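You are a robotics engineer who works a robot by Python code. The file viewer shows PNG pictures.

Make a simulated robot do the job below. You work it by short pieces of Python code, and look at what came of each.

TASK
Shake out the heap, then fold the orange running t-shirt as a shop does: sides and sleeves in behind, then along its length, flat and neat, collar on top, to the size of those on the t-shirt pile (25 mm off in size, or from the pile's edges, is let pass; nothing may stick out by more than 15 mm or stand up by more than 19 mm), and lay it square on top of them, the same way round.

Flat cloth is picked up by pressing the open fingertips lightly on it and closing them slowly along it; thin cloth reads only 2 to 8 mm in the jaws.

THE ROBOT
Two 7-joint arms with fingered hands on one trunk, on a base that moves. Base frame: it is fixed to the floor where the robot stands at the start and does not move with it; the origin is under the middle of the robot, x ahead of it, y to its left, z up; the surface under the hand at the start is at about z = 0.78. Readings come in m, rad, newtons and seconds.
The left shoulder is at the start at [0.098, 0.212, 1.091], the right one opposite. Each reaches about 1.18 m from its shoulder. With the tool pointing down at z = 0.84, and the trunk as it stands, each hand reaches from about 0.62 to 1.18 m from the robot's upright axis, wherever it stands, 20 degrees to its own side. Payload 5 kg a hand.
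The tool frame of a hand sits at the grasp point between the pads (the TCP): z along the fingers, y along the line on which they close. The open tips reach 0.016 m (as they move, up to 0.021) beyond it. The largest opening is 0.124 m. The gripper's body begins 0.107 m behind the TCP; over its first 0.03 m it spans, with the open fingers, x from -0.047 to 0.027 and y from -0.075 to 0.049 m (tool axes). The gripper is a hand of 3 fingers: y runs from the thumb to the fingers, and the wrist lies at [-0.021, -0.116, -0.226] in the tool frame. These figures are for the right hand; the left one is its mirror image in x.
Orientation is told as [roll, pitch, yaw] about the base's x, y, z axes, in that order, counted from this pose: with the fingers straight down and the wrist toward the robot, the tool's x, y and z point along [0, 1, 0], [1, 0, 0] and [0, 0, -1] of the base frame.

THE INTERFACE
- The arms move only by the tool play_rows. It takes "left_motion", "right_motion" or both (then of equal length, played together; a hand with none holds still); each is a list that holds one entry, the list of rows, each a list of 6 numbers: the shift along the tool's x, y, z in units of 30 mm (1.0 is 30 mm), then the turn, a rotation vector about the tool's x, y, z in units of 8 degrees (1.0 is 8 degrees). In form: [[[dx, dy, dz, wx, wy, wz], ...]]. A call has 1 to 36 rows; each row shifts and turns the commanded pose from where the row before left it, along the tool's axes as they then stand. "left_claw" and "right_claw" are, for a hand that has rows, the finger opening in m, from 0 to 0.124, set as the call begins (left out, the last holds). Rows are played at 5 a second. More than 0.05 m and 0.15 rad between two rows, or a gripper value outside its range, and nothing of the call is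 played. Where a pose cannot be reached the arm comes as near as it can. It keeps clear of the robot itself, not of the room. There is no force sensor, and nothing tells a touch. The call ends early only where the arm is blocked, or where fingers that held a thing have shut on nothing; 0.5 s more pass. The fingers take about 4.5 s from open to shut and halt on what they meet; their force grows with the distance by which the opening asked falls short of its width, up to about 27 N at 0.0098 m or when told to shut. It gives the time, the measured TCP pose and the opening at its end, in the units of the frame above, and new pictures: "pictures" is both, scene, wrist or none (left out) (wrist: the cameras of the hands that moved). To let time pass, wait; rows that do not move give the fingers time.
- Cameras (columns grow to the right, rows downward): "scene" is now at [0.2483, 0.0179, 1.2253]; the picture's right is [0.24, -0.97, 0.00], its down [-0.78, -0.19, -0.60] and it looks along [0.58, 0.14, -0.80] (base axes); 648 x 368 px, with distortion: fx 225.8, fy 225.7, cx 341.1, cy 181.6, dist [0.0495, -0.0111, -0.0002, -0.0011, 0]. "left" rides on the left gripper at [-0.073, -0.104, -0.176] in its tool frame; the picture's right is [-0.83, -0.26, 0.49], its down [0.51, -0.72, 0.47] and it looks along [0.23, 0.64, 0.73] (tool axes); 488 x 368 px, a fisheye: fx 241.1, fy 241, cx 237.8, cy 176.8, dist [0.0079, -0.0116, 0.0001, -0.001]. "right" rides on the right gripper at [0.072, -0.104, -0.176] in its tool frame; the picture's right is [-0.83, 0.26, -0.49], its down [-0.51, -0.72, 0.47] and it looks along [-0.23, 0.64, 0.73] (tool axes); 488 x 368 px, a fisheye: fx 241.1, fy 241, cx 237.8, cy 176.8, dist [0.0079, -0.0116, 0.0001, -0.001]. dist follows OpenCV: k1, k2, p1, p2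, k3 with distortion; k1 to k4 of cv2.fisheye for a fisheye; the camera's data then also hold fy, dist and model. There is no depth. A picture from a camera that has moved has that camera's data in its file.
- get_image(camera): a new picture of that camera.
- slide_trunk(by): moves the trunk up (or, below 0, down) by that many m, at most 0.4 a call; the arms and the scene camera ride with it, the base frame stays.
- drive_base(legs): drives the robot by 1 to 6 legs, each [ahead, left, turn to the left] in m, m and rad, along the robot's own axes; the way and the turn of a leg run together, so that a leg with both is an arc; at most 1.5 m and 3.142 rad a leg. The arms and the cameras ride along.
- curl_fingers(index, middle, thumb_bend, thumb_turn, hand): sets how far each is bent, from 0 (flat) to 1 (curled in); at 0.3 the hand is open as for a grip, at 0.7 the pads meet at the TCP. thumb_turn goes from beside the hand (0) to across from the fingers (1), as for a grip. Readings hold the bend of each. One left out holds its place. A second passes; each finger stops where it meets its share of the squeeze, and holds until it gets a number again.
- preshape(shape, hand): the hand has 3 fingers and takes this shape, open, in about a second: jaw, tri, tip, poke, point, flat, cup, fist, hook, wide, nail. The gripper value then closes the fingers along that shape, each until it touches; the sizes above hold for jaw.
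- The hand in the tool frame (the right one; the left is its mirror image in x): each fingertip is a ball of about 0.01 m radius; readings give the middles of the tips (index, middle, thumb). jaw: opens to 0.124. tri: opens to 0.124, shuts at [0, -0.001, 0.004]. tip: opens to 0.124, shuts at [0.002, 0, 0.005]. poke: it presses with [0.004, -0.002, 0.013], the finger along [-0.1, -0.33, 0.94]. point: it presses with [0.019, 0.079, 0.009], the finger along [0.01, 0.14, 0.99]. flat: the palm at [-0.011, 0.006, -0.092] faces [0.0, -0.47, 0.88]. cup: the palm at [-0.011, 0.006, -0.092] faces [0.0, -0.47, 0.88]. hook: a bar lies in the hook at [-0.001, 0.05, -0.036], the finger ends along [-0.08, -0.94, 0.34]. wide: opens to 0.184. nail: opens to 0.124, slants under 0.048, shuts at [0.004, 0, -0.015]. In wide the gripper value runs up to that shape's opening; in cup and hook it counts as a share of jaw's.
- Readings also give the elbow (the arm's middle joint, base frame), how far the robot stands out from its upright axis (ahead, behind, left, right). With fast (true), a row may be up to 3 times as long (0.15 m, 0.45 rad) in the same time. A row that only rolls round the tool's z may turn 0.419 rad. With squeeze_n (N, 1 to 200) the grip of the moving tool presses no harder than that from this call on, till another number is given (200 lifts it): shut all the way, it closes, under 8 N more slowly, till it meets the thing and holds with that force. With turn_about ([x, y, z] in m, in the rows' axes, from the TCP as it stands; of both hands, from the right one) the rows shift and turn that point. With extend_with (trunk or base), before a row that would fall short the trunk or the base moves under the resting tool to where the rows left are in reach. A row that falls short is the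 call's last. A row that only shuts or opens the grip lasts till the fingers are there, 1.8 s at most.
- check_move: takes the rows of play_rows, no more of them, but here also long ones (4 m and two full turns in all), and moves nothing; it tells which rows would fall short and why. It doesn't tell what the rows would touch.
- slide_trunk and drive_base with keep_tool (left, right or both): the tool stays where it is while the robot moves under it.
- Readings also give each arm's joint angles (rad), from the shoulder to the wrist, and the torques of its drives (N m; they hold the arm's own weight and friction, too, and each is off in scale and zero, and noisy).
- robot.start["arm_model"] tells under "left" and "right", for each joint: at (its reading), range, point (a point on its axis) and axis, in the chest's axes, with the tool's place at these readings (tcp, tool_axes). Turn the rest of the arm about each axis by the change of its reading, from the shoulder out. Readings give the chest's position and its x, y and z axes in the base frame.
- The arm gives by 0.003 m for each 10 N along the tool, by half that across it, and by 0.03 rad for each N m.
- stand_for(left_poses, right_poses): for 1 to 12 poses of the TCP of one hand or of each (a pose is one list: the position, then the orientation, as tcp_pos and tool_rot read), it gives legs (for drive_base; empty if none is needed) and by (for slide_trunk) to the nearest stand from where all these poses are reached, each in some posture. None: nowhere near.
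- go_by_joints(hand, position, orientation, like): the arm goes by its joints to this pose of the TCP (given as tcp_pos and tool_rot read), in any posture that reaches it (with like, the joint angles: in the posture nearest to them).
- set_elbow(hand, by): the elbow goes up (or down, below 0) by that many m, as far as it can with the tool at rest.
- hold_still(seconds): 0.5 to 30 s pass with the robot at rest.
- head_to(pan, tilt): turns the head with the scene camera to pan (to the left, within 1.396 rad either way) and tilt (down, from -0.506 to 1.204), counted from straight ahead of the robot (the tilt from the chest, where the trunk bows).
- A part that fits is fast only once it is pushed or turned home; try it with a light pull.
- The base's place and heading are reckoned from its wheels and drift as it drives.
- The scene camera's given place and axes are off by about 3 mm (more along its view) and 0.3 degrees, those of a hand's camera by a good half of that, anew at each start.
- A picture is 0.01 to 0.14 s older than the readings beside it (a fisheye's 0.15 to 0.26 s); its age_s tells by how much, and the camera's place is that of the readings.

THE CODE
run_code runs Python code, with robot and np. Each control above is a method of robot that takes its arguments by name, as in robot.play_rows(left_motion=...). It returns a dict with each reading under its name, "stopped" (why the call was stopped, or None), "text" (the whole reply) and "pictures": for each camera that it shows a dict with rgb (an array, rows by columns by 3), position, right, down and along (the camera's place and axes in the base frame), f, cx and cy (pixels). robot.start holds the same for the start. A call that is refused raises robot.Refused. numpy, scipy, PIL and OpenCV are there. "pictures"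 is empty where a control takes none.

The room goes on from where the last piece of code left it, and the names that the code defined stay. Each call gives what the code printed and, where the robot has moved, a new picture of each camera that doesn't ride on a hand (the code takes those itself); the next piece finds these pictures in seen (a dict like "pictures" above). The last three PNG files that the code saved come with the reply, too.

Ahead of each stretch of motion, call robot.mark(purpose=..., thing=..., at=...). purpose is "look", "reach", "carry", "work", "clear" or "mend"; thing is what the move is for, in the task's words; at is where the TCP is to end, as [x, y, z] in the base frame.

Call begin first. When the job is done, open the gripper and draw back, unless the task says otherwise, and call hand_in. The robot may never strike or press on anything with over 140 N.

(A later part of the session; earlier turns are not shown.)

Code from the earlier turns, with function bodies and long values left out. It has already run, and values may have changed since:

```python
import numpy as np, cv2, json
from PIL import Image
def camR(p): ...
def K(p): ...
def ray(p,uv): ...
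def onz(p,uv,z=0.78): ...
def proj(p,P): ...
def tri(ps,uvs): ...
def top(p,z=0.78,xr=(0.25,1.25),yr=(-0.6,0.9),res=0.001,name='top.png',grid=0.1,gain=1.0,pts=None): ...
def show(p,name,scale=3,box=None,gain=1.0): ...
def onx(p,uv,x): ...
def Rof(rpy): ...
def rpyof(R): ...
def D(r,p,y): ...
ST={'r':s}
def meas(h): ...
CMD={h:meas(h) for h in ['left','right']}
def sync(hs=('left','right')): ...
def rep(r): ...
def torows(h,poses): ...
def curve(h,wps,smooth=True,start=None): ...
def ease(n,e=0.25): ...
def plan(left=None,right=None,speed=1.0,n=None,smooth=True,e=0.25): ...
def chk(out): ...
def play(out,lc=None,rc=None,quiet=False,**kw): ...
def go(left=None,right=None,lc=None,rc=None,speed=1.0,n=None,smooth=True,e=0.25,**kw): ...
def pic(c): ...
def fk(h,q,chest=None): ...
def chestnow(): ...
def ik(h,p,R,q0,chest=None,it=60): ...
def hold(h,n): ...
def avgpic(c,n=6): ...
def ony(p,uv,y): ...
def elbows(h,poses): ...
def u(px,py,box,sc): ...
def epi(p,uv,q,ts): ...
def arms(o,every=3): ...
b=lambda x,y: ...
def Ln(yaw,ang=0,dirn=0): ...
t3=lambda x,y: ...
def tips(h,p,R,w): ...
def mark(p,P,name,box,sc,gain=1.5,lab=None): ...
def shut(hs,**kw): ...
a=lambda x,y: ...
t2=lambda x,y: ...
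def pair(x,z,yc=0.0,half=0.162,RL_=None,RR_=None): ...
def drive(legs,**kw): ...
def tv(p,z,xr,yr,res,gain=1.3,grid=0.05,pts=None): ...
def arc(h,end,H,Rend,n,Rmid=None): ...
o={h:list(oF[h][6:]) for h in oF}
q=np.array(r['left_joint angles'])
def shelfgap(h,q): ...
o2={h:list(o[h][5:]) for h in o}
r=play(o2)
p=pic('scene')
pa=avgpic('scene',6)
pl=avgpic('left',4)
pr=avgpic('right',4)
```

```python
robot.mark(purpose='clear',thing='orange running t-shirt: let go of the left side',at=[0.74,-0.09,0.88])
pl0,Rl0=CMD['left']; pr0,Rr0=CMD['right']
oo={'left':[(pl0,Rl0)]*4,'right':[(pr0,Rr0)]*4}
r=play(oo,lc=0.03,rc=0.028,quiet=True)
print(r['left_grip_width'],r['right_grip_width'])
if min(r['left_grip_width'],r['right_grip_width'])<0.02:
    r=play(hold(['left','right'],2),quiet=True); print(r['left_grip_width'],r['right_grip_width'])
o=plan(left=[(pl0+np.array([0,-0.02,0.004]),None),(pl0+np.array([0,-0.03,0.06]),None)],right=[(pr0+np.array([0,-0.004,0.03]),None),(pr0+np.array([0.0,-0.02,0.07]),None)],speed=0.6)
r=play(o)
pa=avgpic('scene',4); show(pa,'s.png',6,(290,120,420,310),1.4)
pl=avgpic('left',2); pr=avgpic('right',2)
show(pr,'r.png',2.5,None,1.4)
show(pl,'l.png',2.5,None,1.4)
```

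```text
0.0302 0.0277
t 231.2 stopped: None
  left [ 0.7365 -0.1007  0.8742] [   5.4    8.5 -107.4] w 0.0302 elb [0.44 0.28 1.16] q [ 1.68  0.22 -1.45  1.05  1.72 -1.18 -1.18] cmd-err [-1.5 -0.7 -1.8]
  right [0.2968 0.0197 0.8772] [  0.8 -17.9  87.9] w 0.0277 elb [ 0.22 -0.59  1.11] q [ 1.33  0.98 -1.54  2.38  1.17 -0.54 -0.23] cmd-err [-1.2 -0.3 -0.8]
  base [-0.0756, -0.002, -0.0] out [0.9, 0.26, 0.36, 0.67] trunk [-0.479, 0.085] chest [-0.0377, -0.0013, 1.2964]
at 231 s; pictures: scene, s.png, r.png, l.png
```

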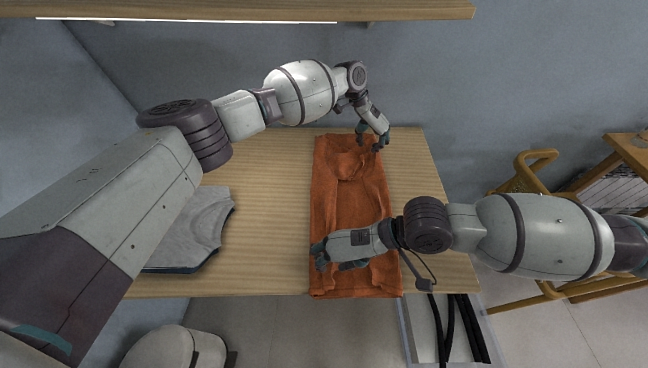

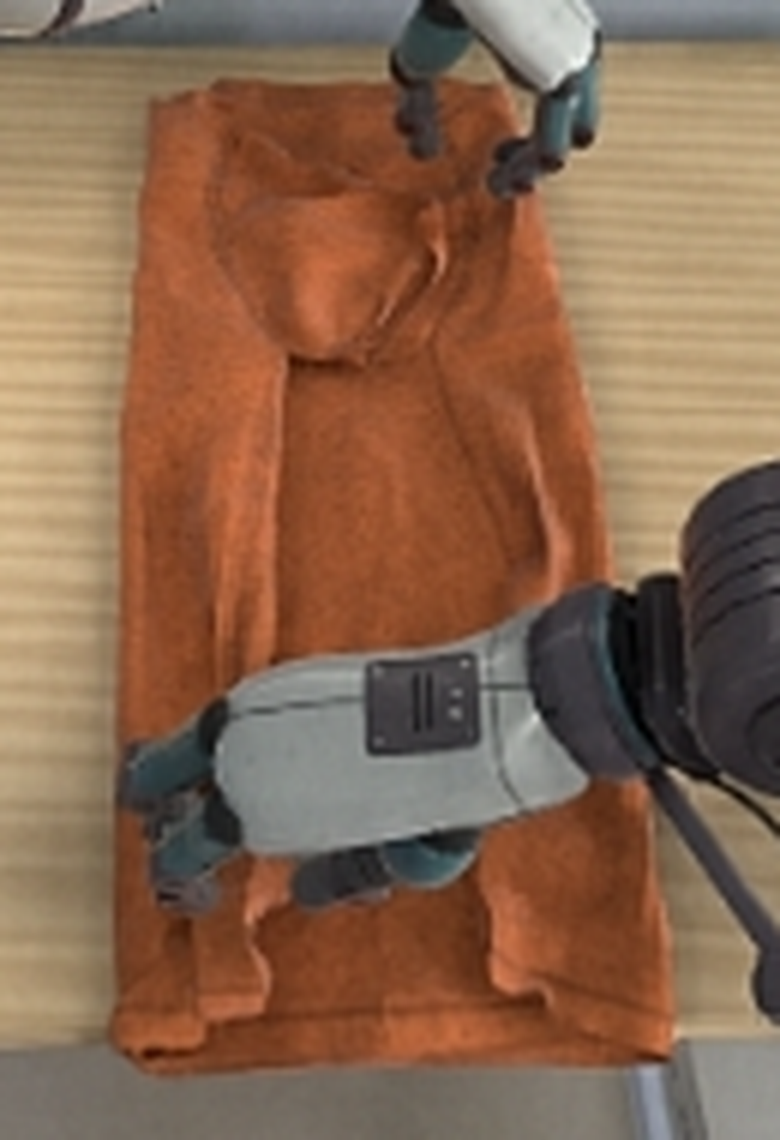

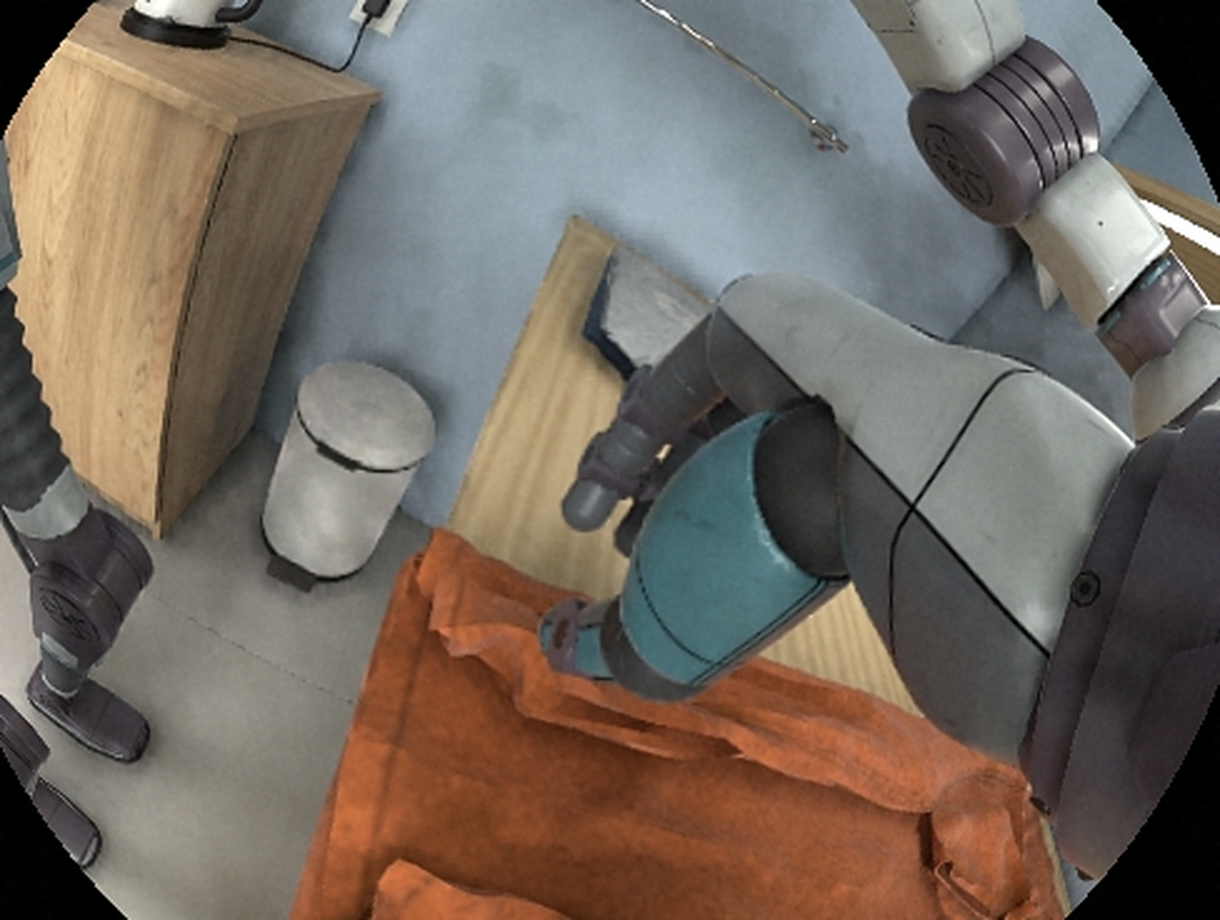

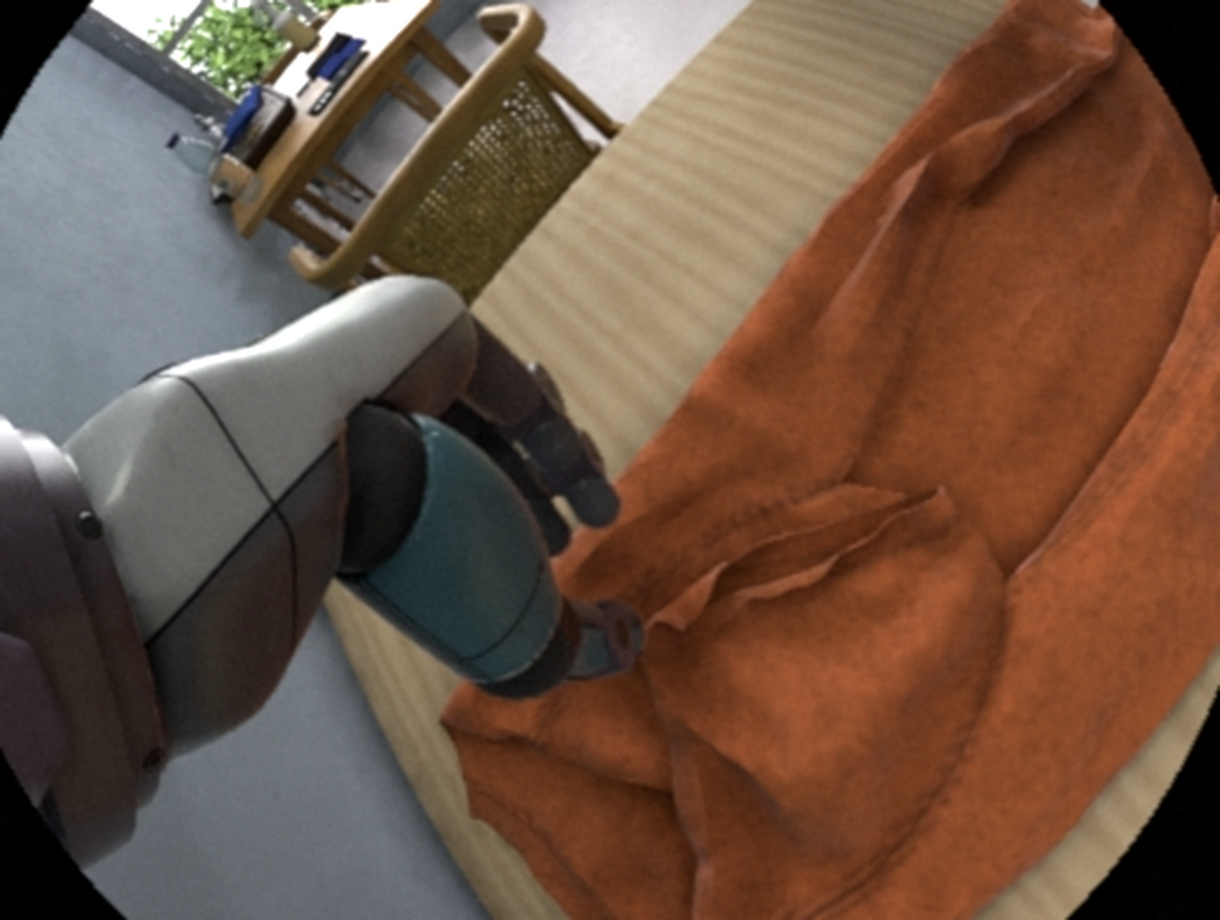

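```python
PS=avgpic('scene',8); PL=avgpic('left',6); PR=avgpic('right',6)
a=tv(PS,0.79,(0.2,0.96),(-0.22,0.16),0.0008,1.4); b=tv(PL,0.79,(0.2,0.96),(-0.22,0.16),0.0008,1.4); c=tv(PR,0.79,(0.2,0.96),(-0.22,0.16),0.0008,1.4)
Image.fromarray(np.hstack([a,b,c])).save('top.png')
show(PR,'r.png',6,(300,270,450,368),1.6)
print(PL['position'],PR['position'])
```

```text
[0.6763 0.0009 1.0562] [ 0.2227 -0.1313  1.0143]
at 231 s; pictures: top.png, r.png
```

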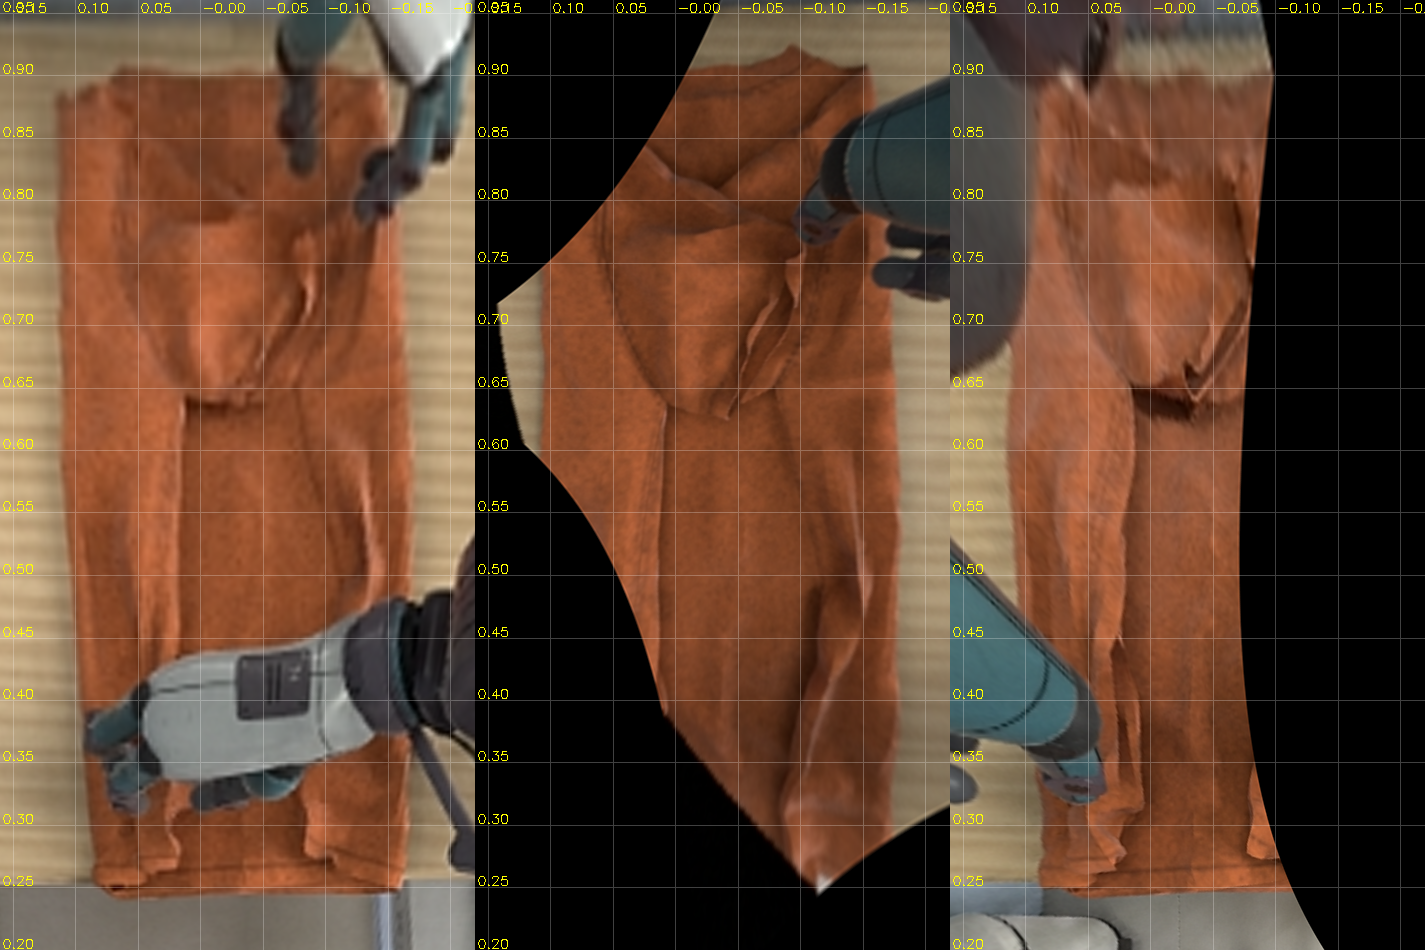

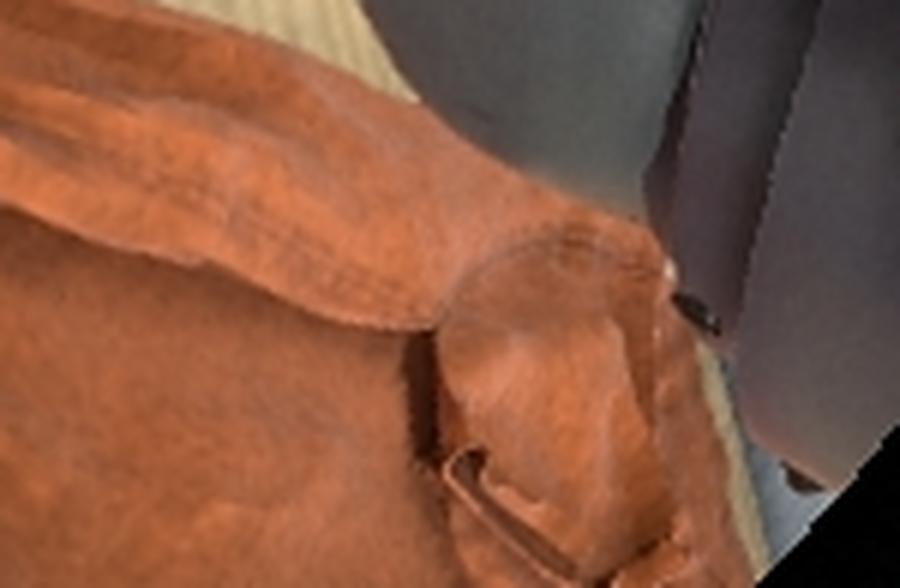

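```python
G=dict(globals())
for k,v in G.items():
    if isinstance(v,dict) and 'rgb' in v and 'position' in v:
        print(k,v['rgb'].shape[:2],np.round(v['position'],2),np.round(v['along'],2))
print('kettle base',onz(PR,[(68,14),(50,10),(90,12)],0.76).round(3))
print('cab corners',onz(PR,[(93,51),(151,38)],0.76).round(3))
top(PR,z=0.0,xr=(-1.2,0.4),yr=(-0.7,0.9),res=0.002,gain=1.3)
print(ST['r']['text'])
```

```text
p (368, 648) [ 0.11 -0.    1.44] [ 0.62  0.   -0.78]
P0 (368, 648) [0.25 0.02 1.23] [ 0.58  0.14 -0.8 ]
L0 (368, 488) [0.51 0.21 1.24] [ 0.65  0.23 -0.73]
R0 (368, 488) [ 0.48 -0.08  1.31] [ 0.64 -0.23 -0.73]
L (368, 488) [0.34 0.21 1.24] [ 0.64  0.23 -0.73]
R_ (368, 488) [ 0.32 -0.07  1.58] [ 0.64  0.46 -0.62]
P1 (368, 648) [0.02 0.02 1.44] [ 0.58  0.14 -0.8 ]
L1 (368, 488) [0.34 0.21 1.24] [ 0.64  0.23 -0.73]
R1 (368, 488) [ 0.31 -0.08  1.31] [ 0.64 -0.24 -0.73]
R2 (368, 488) [0.36 0.09 1.11] [ 0.64 -0.23 -0.73]
L2 (368, 488) [0.34 0.21 1.24] [ 0.64  0.23 -0.73]
R3 (368, 488) [0.36 0.12 0.99] [ 0.67 -0.23 -0.71]
R4 (368, 488) [0.35 0.09 1.19] [ 0.64 -0.11 -0.76]
P5 (368, 648) [0.03 0.   1.47] [ 0.81  0.04 -0.58]
L5 (368, 488) [0.34 0.21 1.24] [ 0.64  0.23 -0.73]
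R5 (368, 488) [ 0.32 -0.07  1.58] [ 0.64  0.46 -0.62]
Pa (368, 648) [0.03 0.   1.47] [ 0.81  0.04 -0.58]
Ra (368, 488) [ 0.32 -0.07  1.58] [ 0.64  0.46 -0.62]
P6 (368, 648) [0.03 0.   1.47] [ 0.81  0.04 -0.58]
L6 (368, 488) [0.36 0.33 1.23] [ 0.64 -0.61 -0.47]
L7 (368, 488) [0.33 0.29 1.55] [ 0.64 -0.61 -0.47]
P8 (368, 648) [0.03 0.   1.46] [ 0.81  0.04 -0.58]
P9 (368, 648) [0.04 0.   1.51] [ 0.99  0.05 -0.15]
L9 (368, 488) [0.32 0.22 1.79] [ 0.64 -0.61 -0.47]
R9 (368, 488) [ 0.28 -0.33  1.42] [ 0.64  0.57 -0.52]
P10 (368, 648) [0.04 0.   1.51] [ 0.99  0.05 -0.15]
L10 (368, 488) [0.4  0.19 1.79] [-0.13 -0.64 -0.76]
R10 (368, 488) [ 0.28 -0.33  1.42] [ 0.64  0.57 -0.52]
P11 (368, 648) [0.03 0.   1.47] [ 0.85  0.04 -0.52]
R11 (368, 488) [ 0.28 -0.33  1.42] [ 0.64  0.57 -0.52]
P12 (368, 648) [0.03 0.   1.47] [ 0.85  0.04 -0.52]
R12 (368, 488) [ 0.3  -0.25  1.16] [ 0.64  0.57 -0.52]
R13 (368, 488) [ 0.29 -0.09  1.07] [ 0.64  0.57 -0.52]
P14 (368, 648) [0.04 0.   1.47] [ 0.85  0.04 -0.52]
L14 (368, 488) [0.3  0.28 1.64] [ 0.64 -0.23 -0.73]
R14 (368, 488) [ 0.3  -0.43  1.64] [ 0.64  0.23 -0.73]
P15 (368, 648) [ 0.02 -0.    1.45] [ 0.66  0.   -0.75]
L15 (368, 488) [0.2  0.   1.14] [ 0.41 -0.58 -0.71]
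R15 (368, 488) [ 0.64 -0.27  1.06] [ 0.95  0.1  -0.31]
P16 (368, 648) [ 0.02 -0.    1.45] [ 0.66  0.   -0.75]
L16 (368, 488) [0.25 0.22 1.01] [ 0.3  -0.64 -0.71]
R16 (368, 488) [ 0.65 -0.06  0.93] [ 0.95  0.1  -0.31]
P17 (368, 648) [ 0.02 -0.    1.45] [ 0.66  0.   -0.75]
L17 (368, 488) [0.56 0.05 1.05] [ 0.39 -0.67 -0.62]
R17 (368, 488) [0.3  0.04 1.1 ] [ 0.52 -0.44 -0.73]
L18 (368, 488) [0.52 0.   1.08] [ 0.56 -0.47 -0.69]
R18 (368, 488) [ 0.24 -0.01  1.08] [ 0.84 -0.   -0.55]
P18 (368, 648) [ 0.02 -0.    1.45] [ 0.66  0.   -0.75]
P19 (368, 648) [ 0.03 -0.    1.47] [ 0.83  0.   -0.56]
L19 (368, 488) [0.23 0.16 1.58] [ 0.88 -0.05 -0.46]
R19 (368, 488) [ 0.27 -0.29  1.56] [ 0.48  0.75 -0.46]
P20 (368, 648) [-0.09 -0.    1.47] [ 0.83  0.   -0.56]
R20 (368, 488) [ 0.12 -0.29  1.61] [ 0.48  0.75 -0.46]
P21 (368, 648) [-0.11 -0.    1.44] [ 0.62  0.   -0.78]
pl (368, 488) [0.68 0.   1.06] [ 0.13 -0.6  -0.79]
pr (368, 488) [ 0.22 -0.13  1.01] [ 0.25  0.83 -0.5 ]
P22 (368, 648) [ 0.11 -0.    1.44] [ 0.62 -0.   -0.78]
P23 (368, 648) [ 0.11 -0.    1.44] [ 0.62 -0.   -0.78]
L23 (368, 488) [0.28 0.36 1.11] [ 0.61 -0.59 -0.53]
R23 (368, 488) [ 0.55 -0.35  1.06] [ 0.75  0.37 -0.54]
R24 (368, 488) [ 0.59 -0.28  0.97] [ 0.54  0.42 -0.73]
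P25 (368, 648) [ 0.11 -0.    1.44] [ 0.62 -0.   -0.78]
R25 (368, 488) [ 0.62 -0.36  0.99] [ 0.54  0.42 -0.73]
L26 (368, 488) [ 0.21 -0.13  1.  ] [ 0.26 -0.63 -0.73]
L27 (368, 488) [ 0.22 -0.07  0.96] [ 0.25 -0.75 -0.61]
L28 (368, 488) [ 0.22 -0.16  0.99] [ 0.26 -0.63 -0.73]
P28 (368, 648) [ 0.11 -0.    1.44] [ 0.62 -0.   -0.78]
R28 (368, 488) [ 0.62 -0.36  0.99] [ 0.54  0.42 -0.73]
L29 (368, 488) [ 0.22 -0.14  0.98] [ 0.26 -0.63 -0.73]
P30 (368, 648) [ 0.11 -0.    1.44] [ 0.62 -0.   -0.78]
L30 (368, 488) [0.22 0.05 0.94] [ 0.26 -0.83 -0.5 ]
R30 (368, 488) [ 0.66 -0.12  0.99] [ 0.16  0.59 -0.79]
P31 (368, 648) [ 0.11 -0.    1.44] [ 0.62 -0.   -0.78]
L31 (368, 488) [0.56 0.34 1.03] [ 0.62 -0.4  -0.67]
R31 (368, 488) [ 0.62 -0.06  1.04] [ 0.16  0.59 -0.79]
R32 (368, 488) [ 0.22 -0.21  0.97] [ 0.23  0.7  -0.68]
L32 (368, 488) [0.58 0.31 0.98] [ 0.63 -0.29 -0.72]
P33 (368, 648) [ 0.11 -0.    1.44] [ 0.62 -0.   -0.78]
L33 (368, 488) [0.61 0.35 0.99] [ 0.54 -0.42 -0.73]
R33 (368, 488) [ 0.22 -0.26  1.02] [ 0.23  0.7  -0.67]
R34 (368, 488) [0.22 0.08 0.98] [ 0.26  0.63 -0.73]
R35 (368, 488) [0.22 0.04 1.  ] [ 0.26  0.68 -0.68]
P35 (368, 648) [ 0.11 -0.    1.44] [ 0.62 -0.   -0.78]
R36 (368, 488) [0.22 0.04 1.  ] [ 0.26  0.68 -0.69]
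pa (368, 648) [ 0.11 -0.    1.44] [ 0.62  0.   -0.78]
PS (368, 648) [ 0.11 -0.    1.44] [ 0.62  0.   -0.78]
PL (368, 488) [0.68 0.   1.06] [ 0.13 -0.6  -0.79]
PR (368, 488) [ 0.22 -0.13  1.01] [ 0.25  0.83 -0.5 ]
kettle base [[-0.539  0.751  0.76 ]
 [-0.622  0.705  0.76 ]
 [-0.555  0.938  0.76 ]]
cab corners [[-0.17   0.498  0.76 ]
 [-0.187  0.981  0.76 ]]
clock: 231.2
left_tcp_pos: [0.7365, -0.1007, 0.8742]
left_tool_rot: [0.094, 0.148, -1.874]
left_grip_width: 0.0302
left_shape: jaw
left_bend: [0.61, 0.6, 0.61, 1.0]
left_fingertips: [[-0.0093, 0.0255, 0.0044], [0.0163, 0.0255, 0.0045], [-0.0001, -0.0261, 0.0035]]
left_joint angles: [1.684, 0.215, -1.45, 1.047, 1.724, -1.183, -1.185]
left_joint torques: [33.65, -2.97, 18.35, 4.57, 1.19, 0.19, -0.1]
left_elbow: [0.4389, 0.277, 1.1621]
right_tcp_pos: [0.2968, 0.0197, 0.8772]
right_tool_rot: [0.014, -0.313, 1.534]
right_grip_width: 0.0277
right_shape: jaw
right_bend: [0.61, 0.61, 0.61, 1.0]
right_fingertips: [[0.0094, 0.0238, 0.0049], [-0.0162, 0.0247, 0.0061], [0.0002, -0.0254, 0.0043]]
right_joint angles: [1.326, 0.976, -1.541, 2.377, 1.166, -0.543, -0.229]
right_joint torques: [24.38, 8.91, 12.69, 9.41, 0.55, 1.41, -0.01]
right_elbow: [0.2199, -0.5891, 1.113]
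left joints allow a turn about the tool's z of: [1.047, -4.189]
right joints allow a turn about the tool's z of: [0.524, -4.014]
trunk travel left (down, up): [-0.479, 0.085]
robot x, y, heading: [-0.0756, -0.002, -0.0]
stands out: [0.9, 0.26, 0.36, 0.67]
chest position: [-0.0377, -0.0013, 1.2964]
chest axes: [[0.9241, -0.0007, -0.3821], [0.0008, 1.0, 0.0001], [0.3821, -0.0004, 0.9241]]
head pan, tilt: [0.002, 0.899]
at 231 s; pictures: top.png
```

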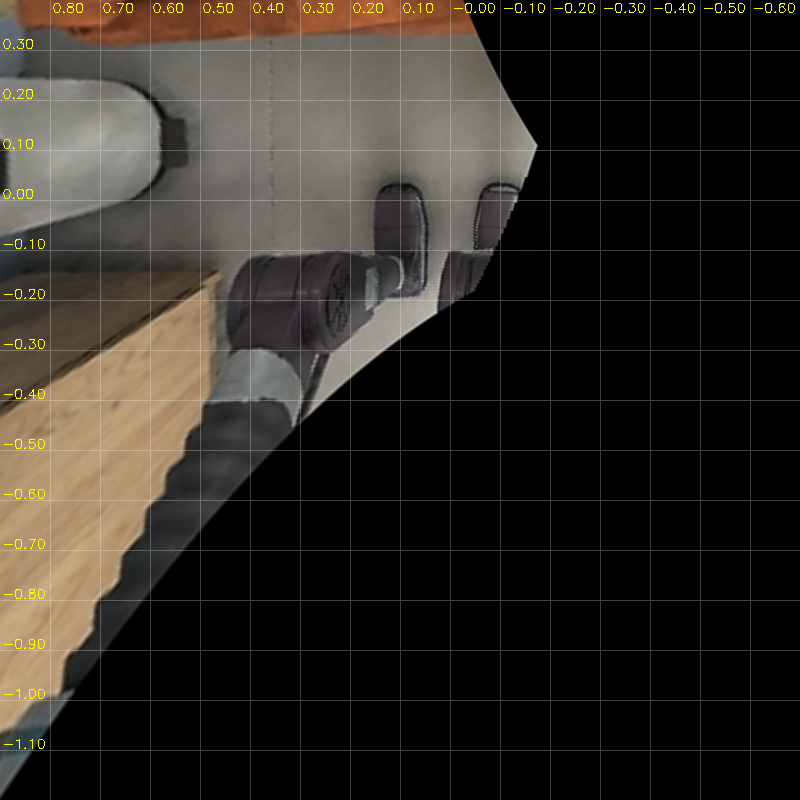

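```python
def Foff(h,w): return np.array([-0.0035 if h=='right' else 0.0035, w/2+0.0105, 0.005])
def Toff(h,w): return np.array([0,-(w/2+0.011),0.0037])
def atF(h,F,R,w): return (np.array(F,float)-R@Foff(h,w),R)
dx=np.array([0.225,0,0])
RL=Ln(-12,50,-12); RR=Ln(12,50,12); w=0.05
tl=atF('left',[0.283,0.060,0.815],RL,w); tr=atF('right',[0.283,-0.143,0.815],RR,w)
print(tl[0],tr[0],'thumb',tl[0]+RL@Toff('left',w))
o=plan(left=[(np.array([0.38,0.03,0.90])+dx,Ln(-65,25,-20)),(np.array([0.25,0.065,0.85])+dx,Ln(-25,45,-15)),(tl[0]+dx,RL)],
       right=[(np.array([0.13,-0.10,0.89])+dx,Ln(50,30,50)),(np.array([0.22,-0.15,0.84])+dx,Ln(20,47,20)),(tr[0]+dx,RR)])
chk(o); arms(o,2)
RL2=Ln(-12,72,-12); RR2=Ln(12,72,12)
o3={h:list(o[h])+[ (np.array([0.241,yy,0.786])+dx,R2)] for h,yy,R2 in (('left',0.06,RL2),('right',-0.143,RR2))}
r_=robot.check_move(**{h+'_motion':[torows(h,o3[h])] for h in o3}); print(r_['text'])
```

```text
[0.2562 0.0621 0.791 ] [ 0.2562 -0.1451  0.791 ] thumb [0.2363 0.0663 0.7611]
CHECK 18 rows: every row is in reach
left fingertips at the last pose, as now bent (base frame): [[0.498, 0.048, 0.806], [0.503, 0.072, 0.806], [0.467, 0.064, 0.768]]
right fingertips at the last pose, as now bent (base frame): [[0.497, -0.132, 0.805], [0.502, -0.156, 0.805], [0.467, -0.147, 0.768]]
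 0 | l tcp[ 0.73 -0.09  0.88] wr[ 0.75 -0.01  1.12] el[0.43 0.3  1.16] e0.000 | r tcp[0.3  0.01 0.88] wr[ 0.31 -0.17  1.06] el[ 0.21 -0.6   1.12] e0.000 gap 0.40
 2 | l tcp[ 0.71 -0.06  0.89] wr[0.7  0.05 1.12] el[0.41 0.38 1.15] e0.000 | r tcp[ 0.31 -0.02  0.88] wr[ 0.29 -0.2   1.05] el[ 0.17 -0.62  1.12] e0.000 gap 0.40
 4 | l tcp[ 0.67 -0.02  0.9 ] wr[0.63 0.11 1.11] el[0.36 0.47 1.15] e0.000 | r tcp[ 0.32 -0.05  0.89] wr[ 0.27 -0.24  1.05] el[ 0.11 -0.65  1.13] e0.000 gap 0.35
 6 | l tcp[0.63 0.02 0.9 ] wr[0.55 0.16 1.09] el[0.31 0.53 1.14] e0.000 | r tcp[ 0.34 -0.08  0.89] wr[ 0.25 -0.27  1.04] el[ 0.06 -0.66  1.13] e0.000 gap 0.31
 8 | l tcp[0.59 0.04 0.9 ] wr[0.47 0.18 1.07] el[0.24 0.56 1.09] e0.000 | r tcp[ 0.36 -0.11  0.89] wr[ 0.23 -0.28  1.02] el[ 0.01 -0.65  1.1 ] e0.000 gap 0.27
10 | l tcp[0.54 0.05 0.89] wr[0.38 0.19 1.03] el[0.15 0.57 1.02] e0.000 | r tcp[ 0.39 -0.13  0.88] wr[ 0.22 -0.28  0.99] el[-0.05 -0.63  1.05] e0.000 gap 0.23
12 | l tcp[0.49 0.06 0.87] wr[0.3  0.18 0.98] el[0.05 0.55 0.96] e0.000 | r tcp[ 0.42 -0.14  0.86] wr[ 0.22 -0.27  0.95] el[-0.11 -0.57  0.98] e0.000 gap 0.22
14 | l tcp[0.48 0.06 0.84] wr[0.25 0.16 0.92] el[-0.06  0.48  0.89] e0.000 | r tcp[ 0.45 -0.15  0.84] wr[ 0.23 -0.25  0.9 ] el[-0.16 -0.47  0.91] e0.000 gap 0.22
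16 | l tcp[0.48 0.06 0.8 ] wr[0.24 0.14 0.86] el[-0.13  0.38  0.85] e0.000 | r tcp[ 0.47 -0.15  0.8 ] wr[ 0.24 -0.22  0.86] el[-0.17 -0.39  0.87] e0.000 gap 0.21
17 | l tcp[0.48 0.06 0.79] wr[0.24 0.13 0.85] el[-0.14  0.35  0.85] e0.000 | r tcp[ 0.48 -0.15  0.79] wr[ 0.24 -0.22  0.85] el[-0.17 -0.36  0.86] e0.000 gap 0.21
every row is in reach
left fingertips at the last pose, as now bent (base frame): [[0.475, 0.048, 0.807], [0.48, 0.071, 0.807], [0.461, 0.06, 0.759]]
right fingertips at the last pose, as now bent (base frame): [[0.475, -0.131, 0.806], [0.48, -0.155, 0.806], [0.461, -0.143, 0.76]]
at 231 s; pictures: scene
```

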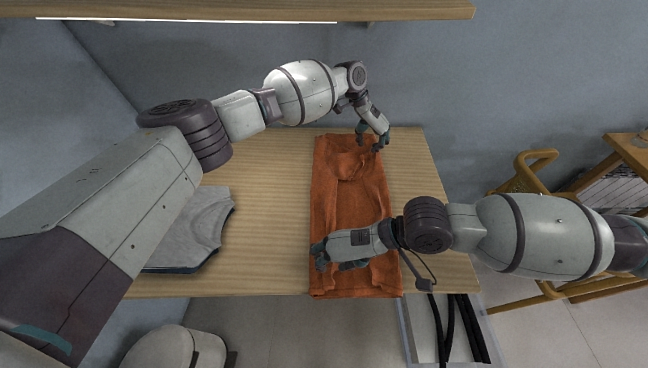

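```python
robot.mark(purpose='reach',thing='orange running t-shirt: hem corners',at=[0.252,0.062,0.815])
r=drive([[-0.225,-0.04,0.0]])
tl=atF('left',[0.279,0.060,0.838],RL,w); tr=atF('right',[0.279,-0.143,0.838],RR,w)
o=plan(left=[(np.array([0.37,0.0,0.90]),Ln(-65,25,-20)),(np.array([0.26,0.058,0.865]),Ln(-25,44,-15)),tl],
       right=[(np.array([0.13,-0.11,0.885]),Ln(50,30,50)),(np.array([0.215,-0.15,0.85]),Ln(20,46,20)),tr])
c=chk(o); arms(o,3)
if 'every row' in c['text']:
    r=play(o,lc=0.05,rc=0.05)
PS=avgpic('scene',6); PL=avgpic('left',4); PR=avgpic('right',4)
show(PL,'l.png',2.2,None,1.3); show(PR,'r.png',2.2,None,1.3)
top(PS,z=0.785,xr=(0.1,1.0),yr=(-0.4,0.4),res=0.001,gain=1.3,grid=0.05)
```

```text
t 233.8 stopped: None
  left [ 0.5178 -0.1396  0.8737] [   5.4    8.4 -107.4] w 0.0302 elb [0.22 0.24 1.16] q [ 1.68  0.22 -1.45  1.04  1.72 -1.18 -1.18] cmd-err [0. 0. 0.]
  right [ 0.078  -0.0189  0.877 ] [  0.9 -17.9  87.9] w 0.0277 elb [ 0.   -0.63  1.11] q [ 1.33  0.98 -1.54  2.38  1.17 -0.54 -0.23] cmd-err [0. 0. 0.]
  base [-0.296, -0.0418, -0.002] out [0.9, 0.26, 0.36, 0.67] trunk [-0.479, 0.085] chest [-0.2568, -0.0403, 1.2966]
CHECK 18 rows: every row is in reach
left fingertips at the last pose, as now bent (base frame): [[0.269, 0.049, 0.83], [0.274, 0.073, 0.83], [0.239, 0.065, 0.792]]
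right fingertips at the last pose, as now bent (base frame): [[0.268, -0.132, 0.829], [0.274, -0.156, 0.829], [0.239, -0.147, 0.793]]
 0 | l tcp[ 0.51 -0.13  0.88] wr[ 0.53 -0.05  1.12] el[0.21 0.26 1.16] e0.000 | r tcp[ 0.08 -0.02  0.88] wr[ 0.09 -0.21  1.05] el[-0.01 -0.63  1.11] e0.000 gap 0.40
 3 | l tcp[ 0.46 -0.08  0.89] wr[0.43 0.04 1.12] el[0.16 0.39 1.15] e0.000 | r tcp[ 0.09 -0.06  0.88] wr[ 0.06 -0.25  1.05] el[-0.07 -0.67  1.11] e0.000 gap 0.36
 6 | l tcp[ 0.4  -0.02  0.9 ] wr[0.31 0.12 1.09] el[0.08 0.5  1.14] e0.000 | r tcp[ 0.12 -0.09  0.88] wr[ 0.02 -0.28  1.03] el[-0.15 -0.68  1.1 ] e0.000 gap 0.29
 9 | l tcp[0.34 0.02 0.9 ] wr[0.19 0.16 1.05] el[-0.03  0.54  1.07] e0.000 | r tcp[ 0.14 -0.12  0.88] wr[-0.   -0.29  1.01] el[-0.23 -0.67  1.05] e0.000 gap 0.24
12 | l tcp[0.28 0.05 0.88] wr[0.08 0.17 0.99] el[-0.17  0.53  0.98] e0.000 | r tcp[ 0.18 -0.14  0.87] wr[-0.01 -0.28  0.96] el[-0.31 -0.6   0.97] e0.000 gap 0.22
15 | l tcp[0.25 0.06 0.84] wr[0.02 0.15 0.91] el[-0.32  0.43  0.89] e0.000 | r tcp[ 0.23 -0.15  0.84] wr[ 0.   -0.24  0.9 ] el[-0.37 -0.47  0.88] e0.000 gap 0.21
17 | l tcp[0.25 0.06 0.81] wr[0.01 0.13 0.87] el[-0.37  0.36  0.87] e0.000 | r tcp[ 0.25 -0.15  0.81] wr[ 0.02 -0.22  0.87] el[-0.39 -0.4   0.86] e0.000 gap 0.21
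t 237.8 stopped: None
  left [0.2522 0.0626 0.8145] [ -0.2 -49.9 -12. ] w 0.0482 elb [-0.37  0.36  0.87] q [ 0.02  0.43 -0.38  2.18 -0.95 -0.36  1.17] cmd-err [-0.   0.5  0.5]
  right [ 0.2517 -0.1456  0.815 ] [ -0.3 -49.9  12.3] w 0.047 elb [-0.39 -0.4   0.86] q [-0.02  0.35 -0.31  2.18 -0.8  -0.29  0.97] cmd-err [-0.5 -0.5  1. ]
  base [-0.296, -0.0418, -0.002] out [0.6, 0.26, 0.48, 0.45] trunk [-0.479, 0.085] chest [-0.2574, -0.0403, 1.297]
at 238 s; pictures: scene, l.png, r.png, top.png
```

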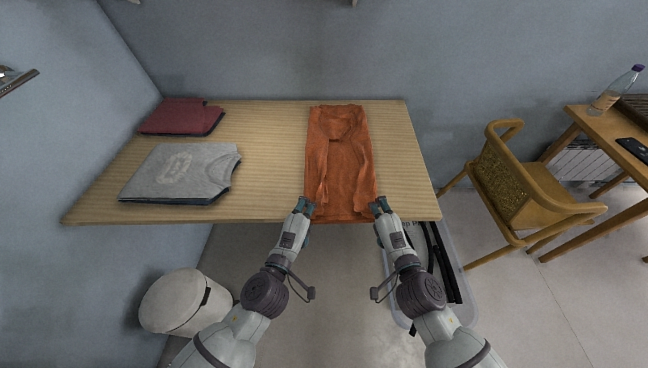

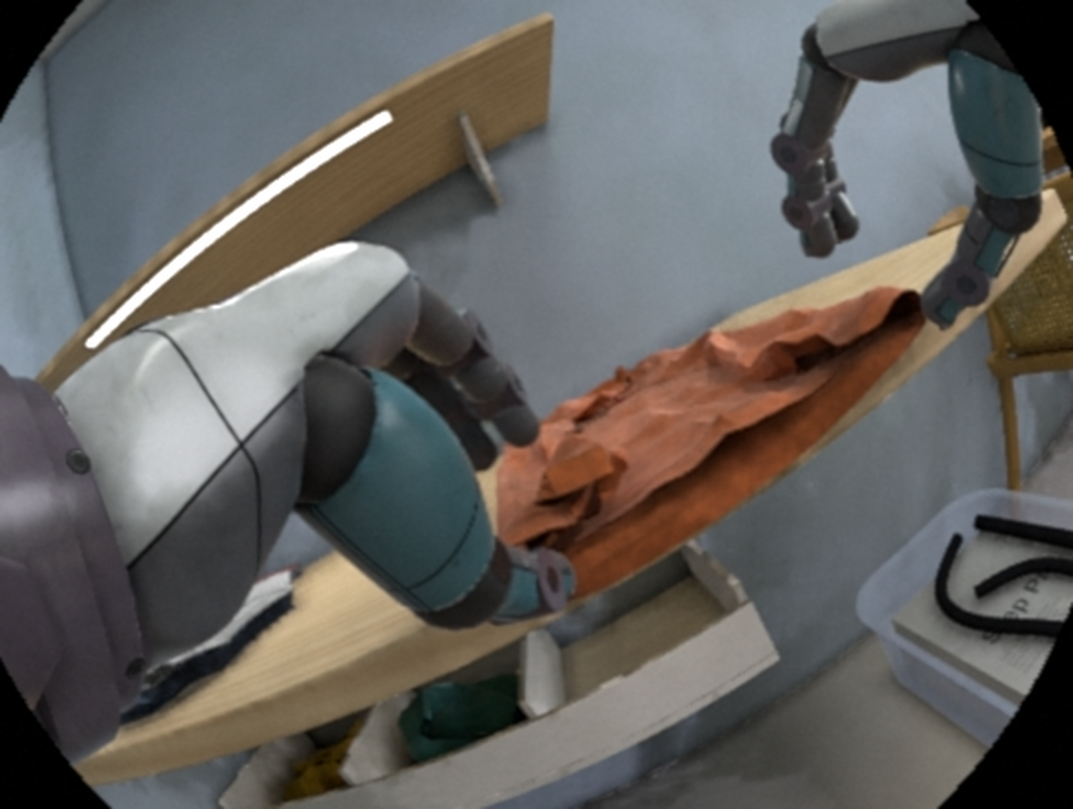

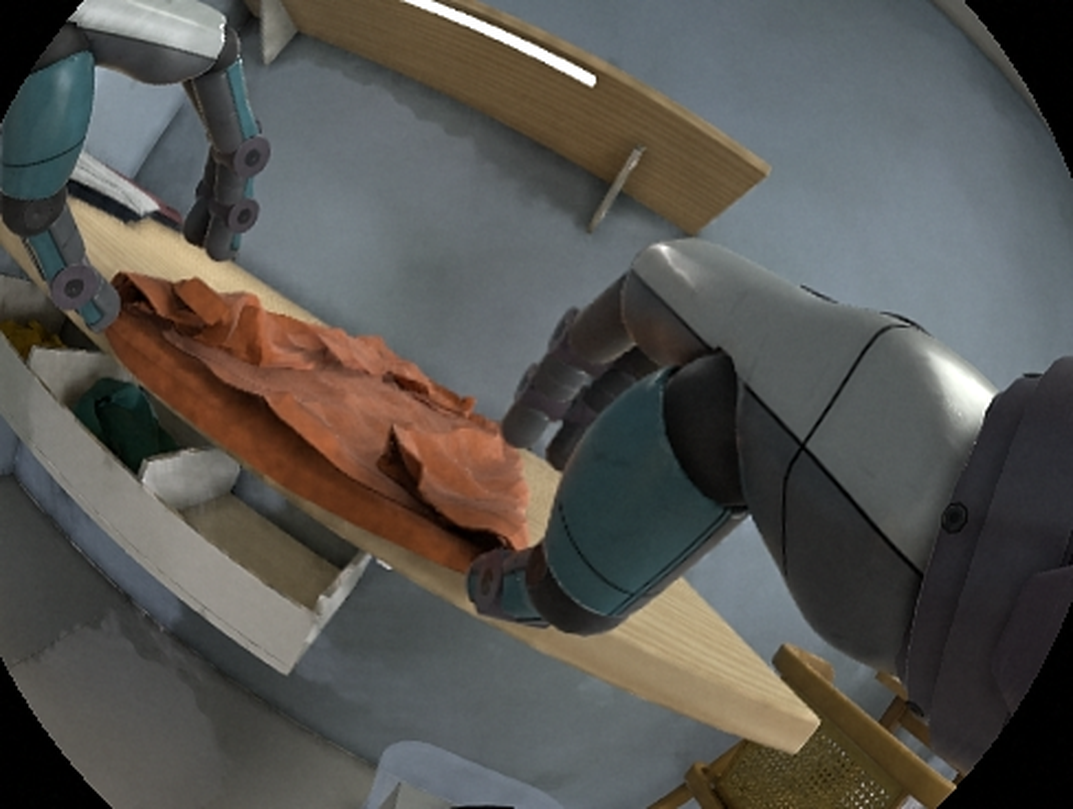

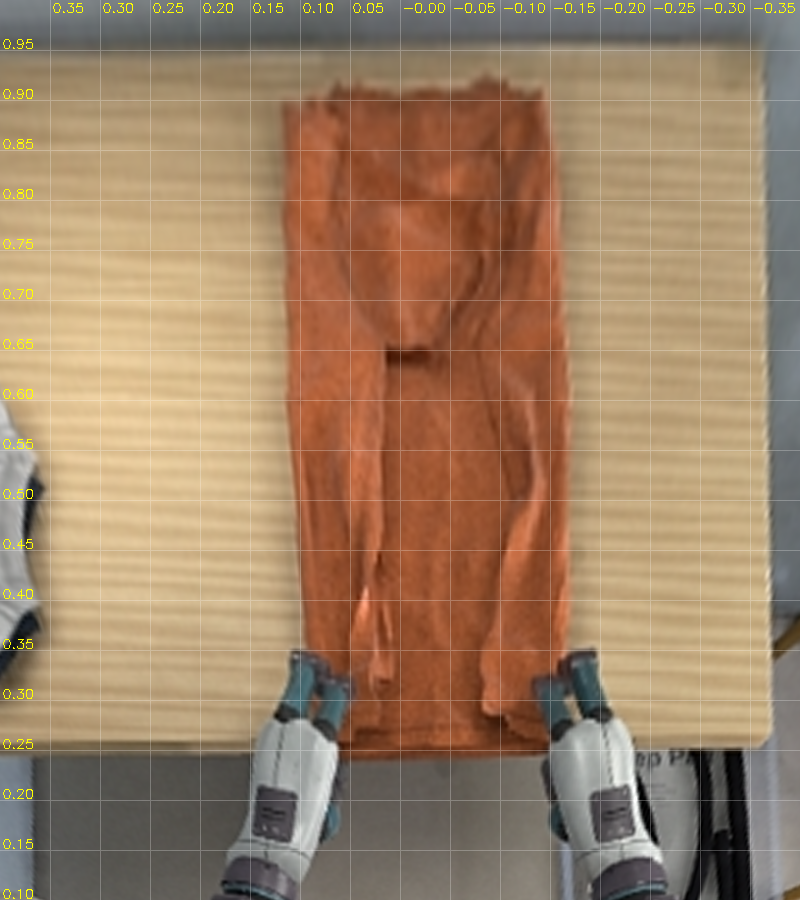

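```python
def front(p,x,yr,zr,res,gain=1.4):
    ys=np.arange(yr[1],yr[0],-res); zs=np.arange(zr[1],zr[0],-res)
    Z,Y=np.meshgrid(zs,ys,indexing='ij')
    uv=proj(p,np.stack([np.full(Z.size,x),Y.ravel(),Z.ravel()],1)).astype(np.float32)
    o=cv2.remap(p['rgb'].astype(np.float32),uv[:,0].reshape(Z.shape),uv[:,1].reshape(Z.shape),cv2.INTER_CUBIC)
    o=np.clip(o*gain,0,255).astype(np.uint8); g=o.copy()
    for z in np.arange(np.ceil(zr[0]/0.02)*0.02,zr[1],0.02):
        rr=int(round((zr[1]-z)/res)); cv2.line(g,(0,rr),(o.shape[1],rr),(255,255,255),1)
    for y in np.arange(np.ceil(yr[0]/0.02)*0.02,yr[1],0.02):
        c=int(round((yr[1]-y)/res)); cv2.line(g,(c,0),(c,o.shape[0]),(255,255,255),1)
    o=cv2.addWeighted(o,0.8,g,0.2,0)
    for z in np.arange(np.ceil(zr[0]/0.02)*0.02,zr[1],0.02):
        cv2.putText(o,'%.2f'%z,(2,int(round((zr[1]-z)/res))-2),0,0.45,(255,255,0),1)
    for y in np.arange(np.ceil(yr[0]/0.04)*0.04,yr[1],0.04):
        cv2.putText(o,'%.2f'%y,(int(round((yr[1]-y)/res))+2,12),0,0.45,(255,255,0),1)
    return o
PL=avgpic('left',8); PR=avgpic('right',8)
Image.fromarray(np.vstack([front(PL,0.256,(-0.24,0.16),(0.73,0.86),0.0003),front(PR,0.256,(-0.24,0.16),(0.73,0.86),0.0003)])).save('f.png')
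show(PR,'r.png',6,(10,90,260,290),1.4); show(PL,'l.png',6,(215,100,465,300),1.4)
print(PL['position'],PR['position'])
```

```text
[0.0397 0.0345 0.8483] [ 0.0397 -0.1176  0.8489]
at 238 s; pictures: f.png, r.png, l.png
```

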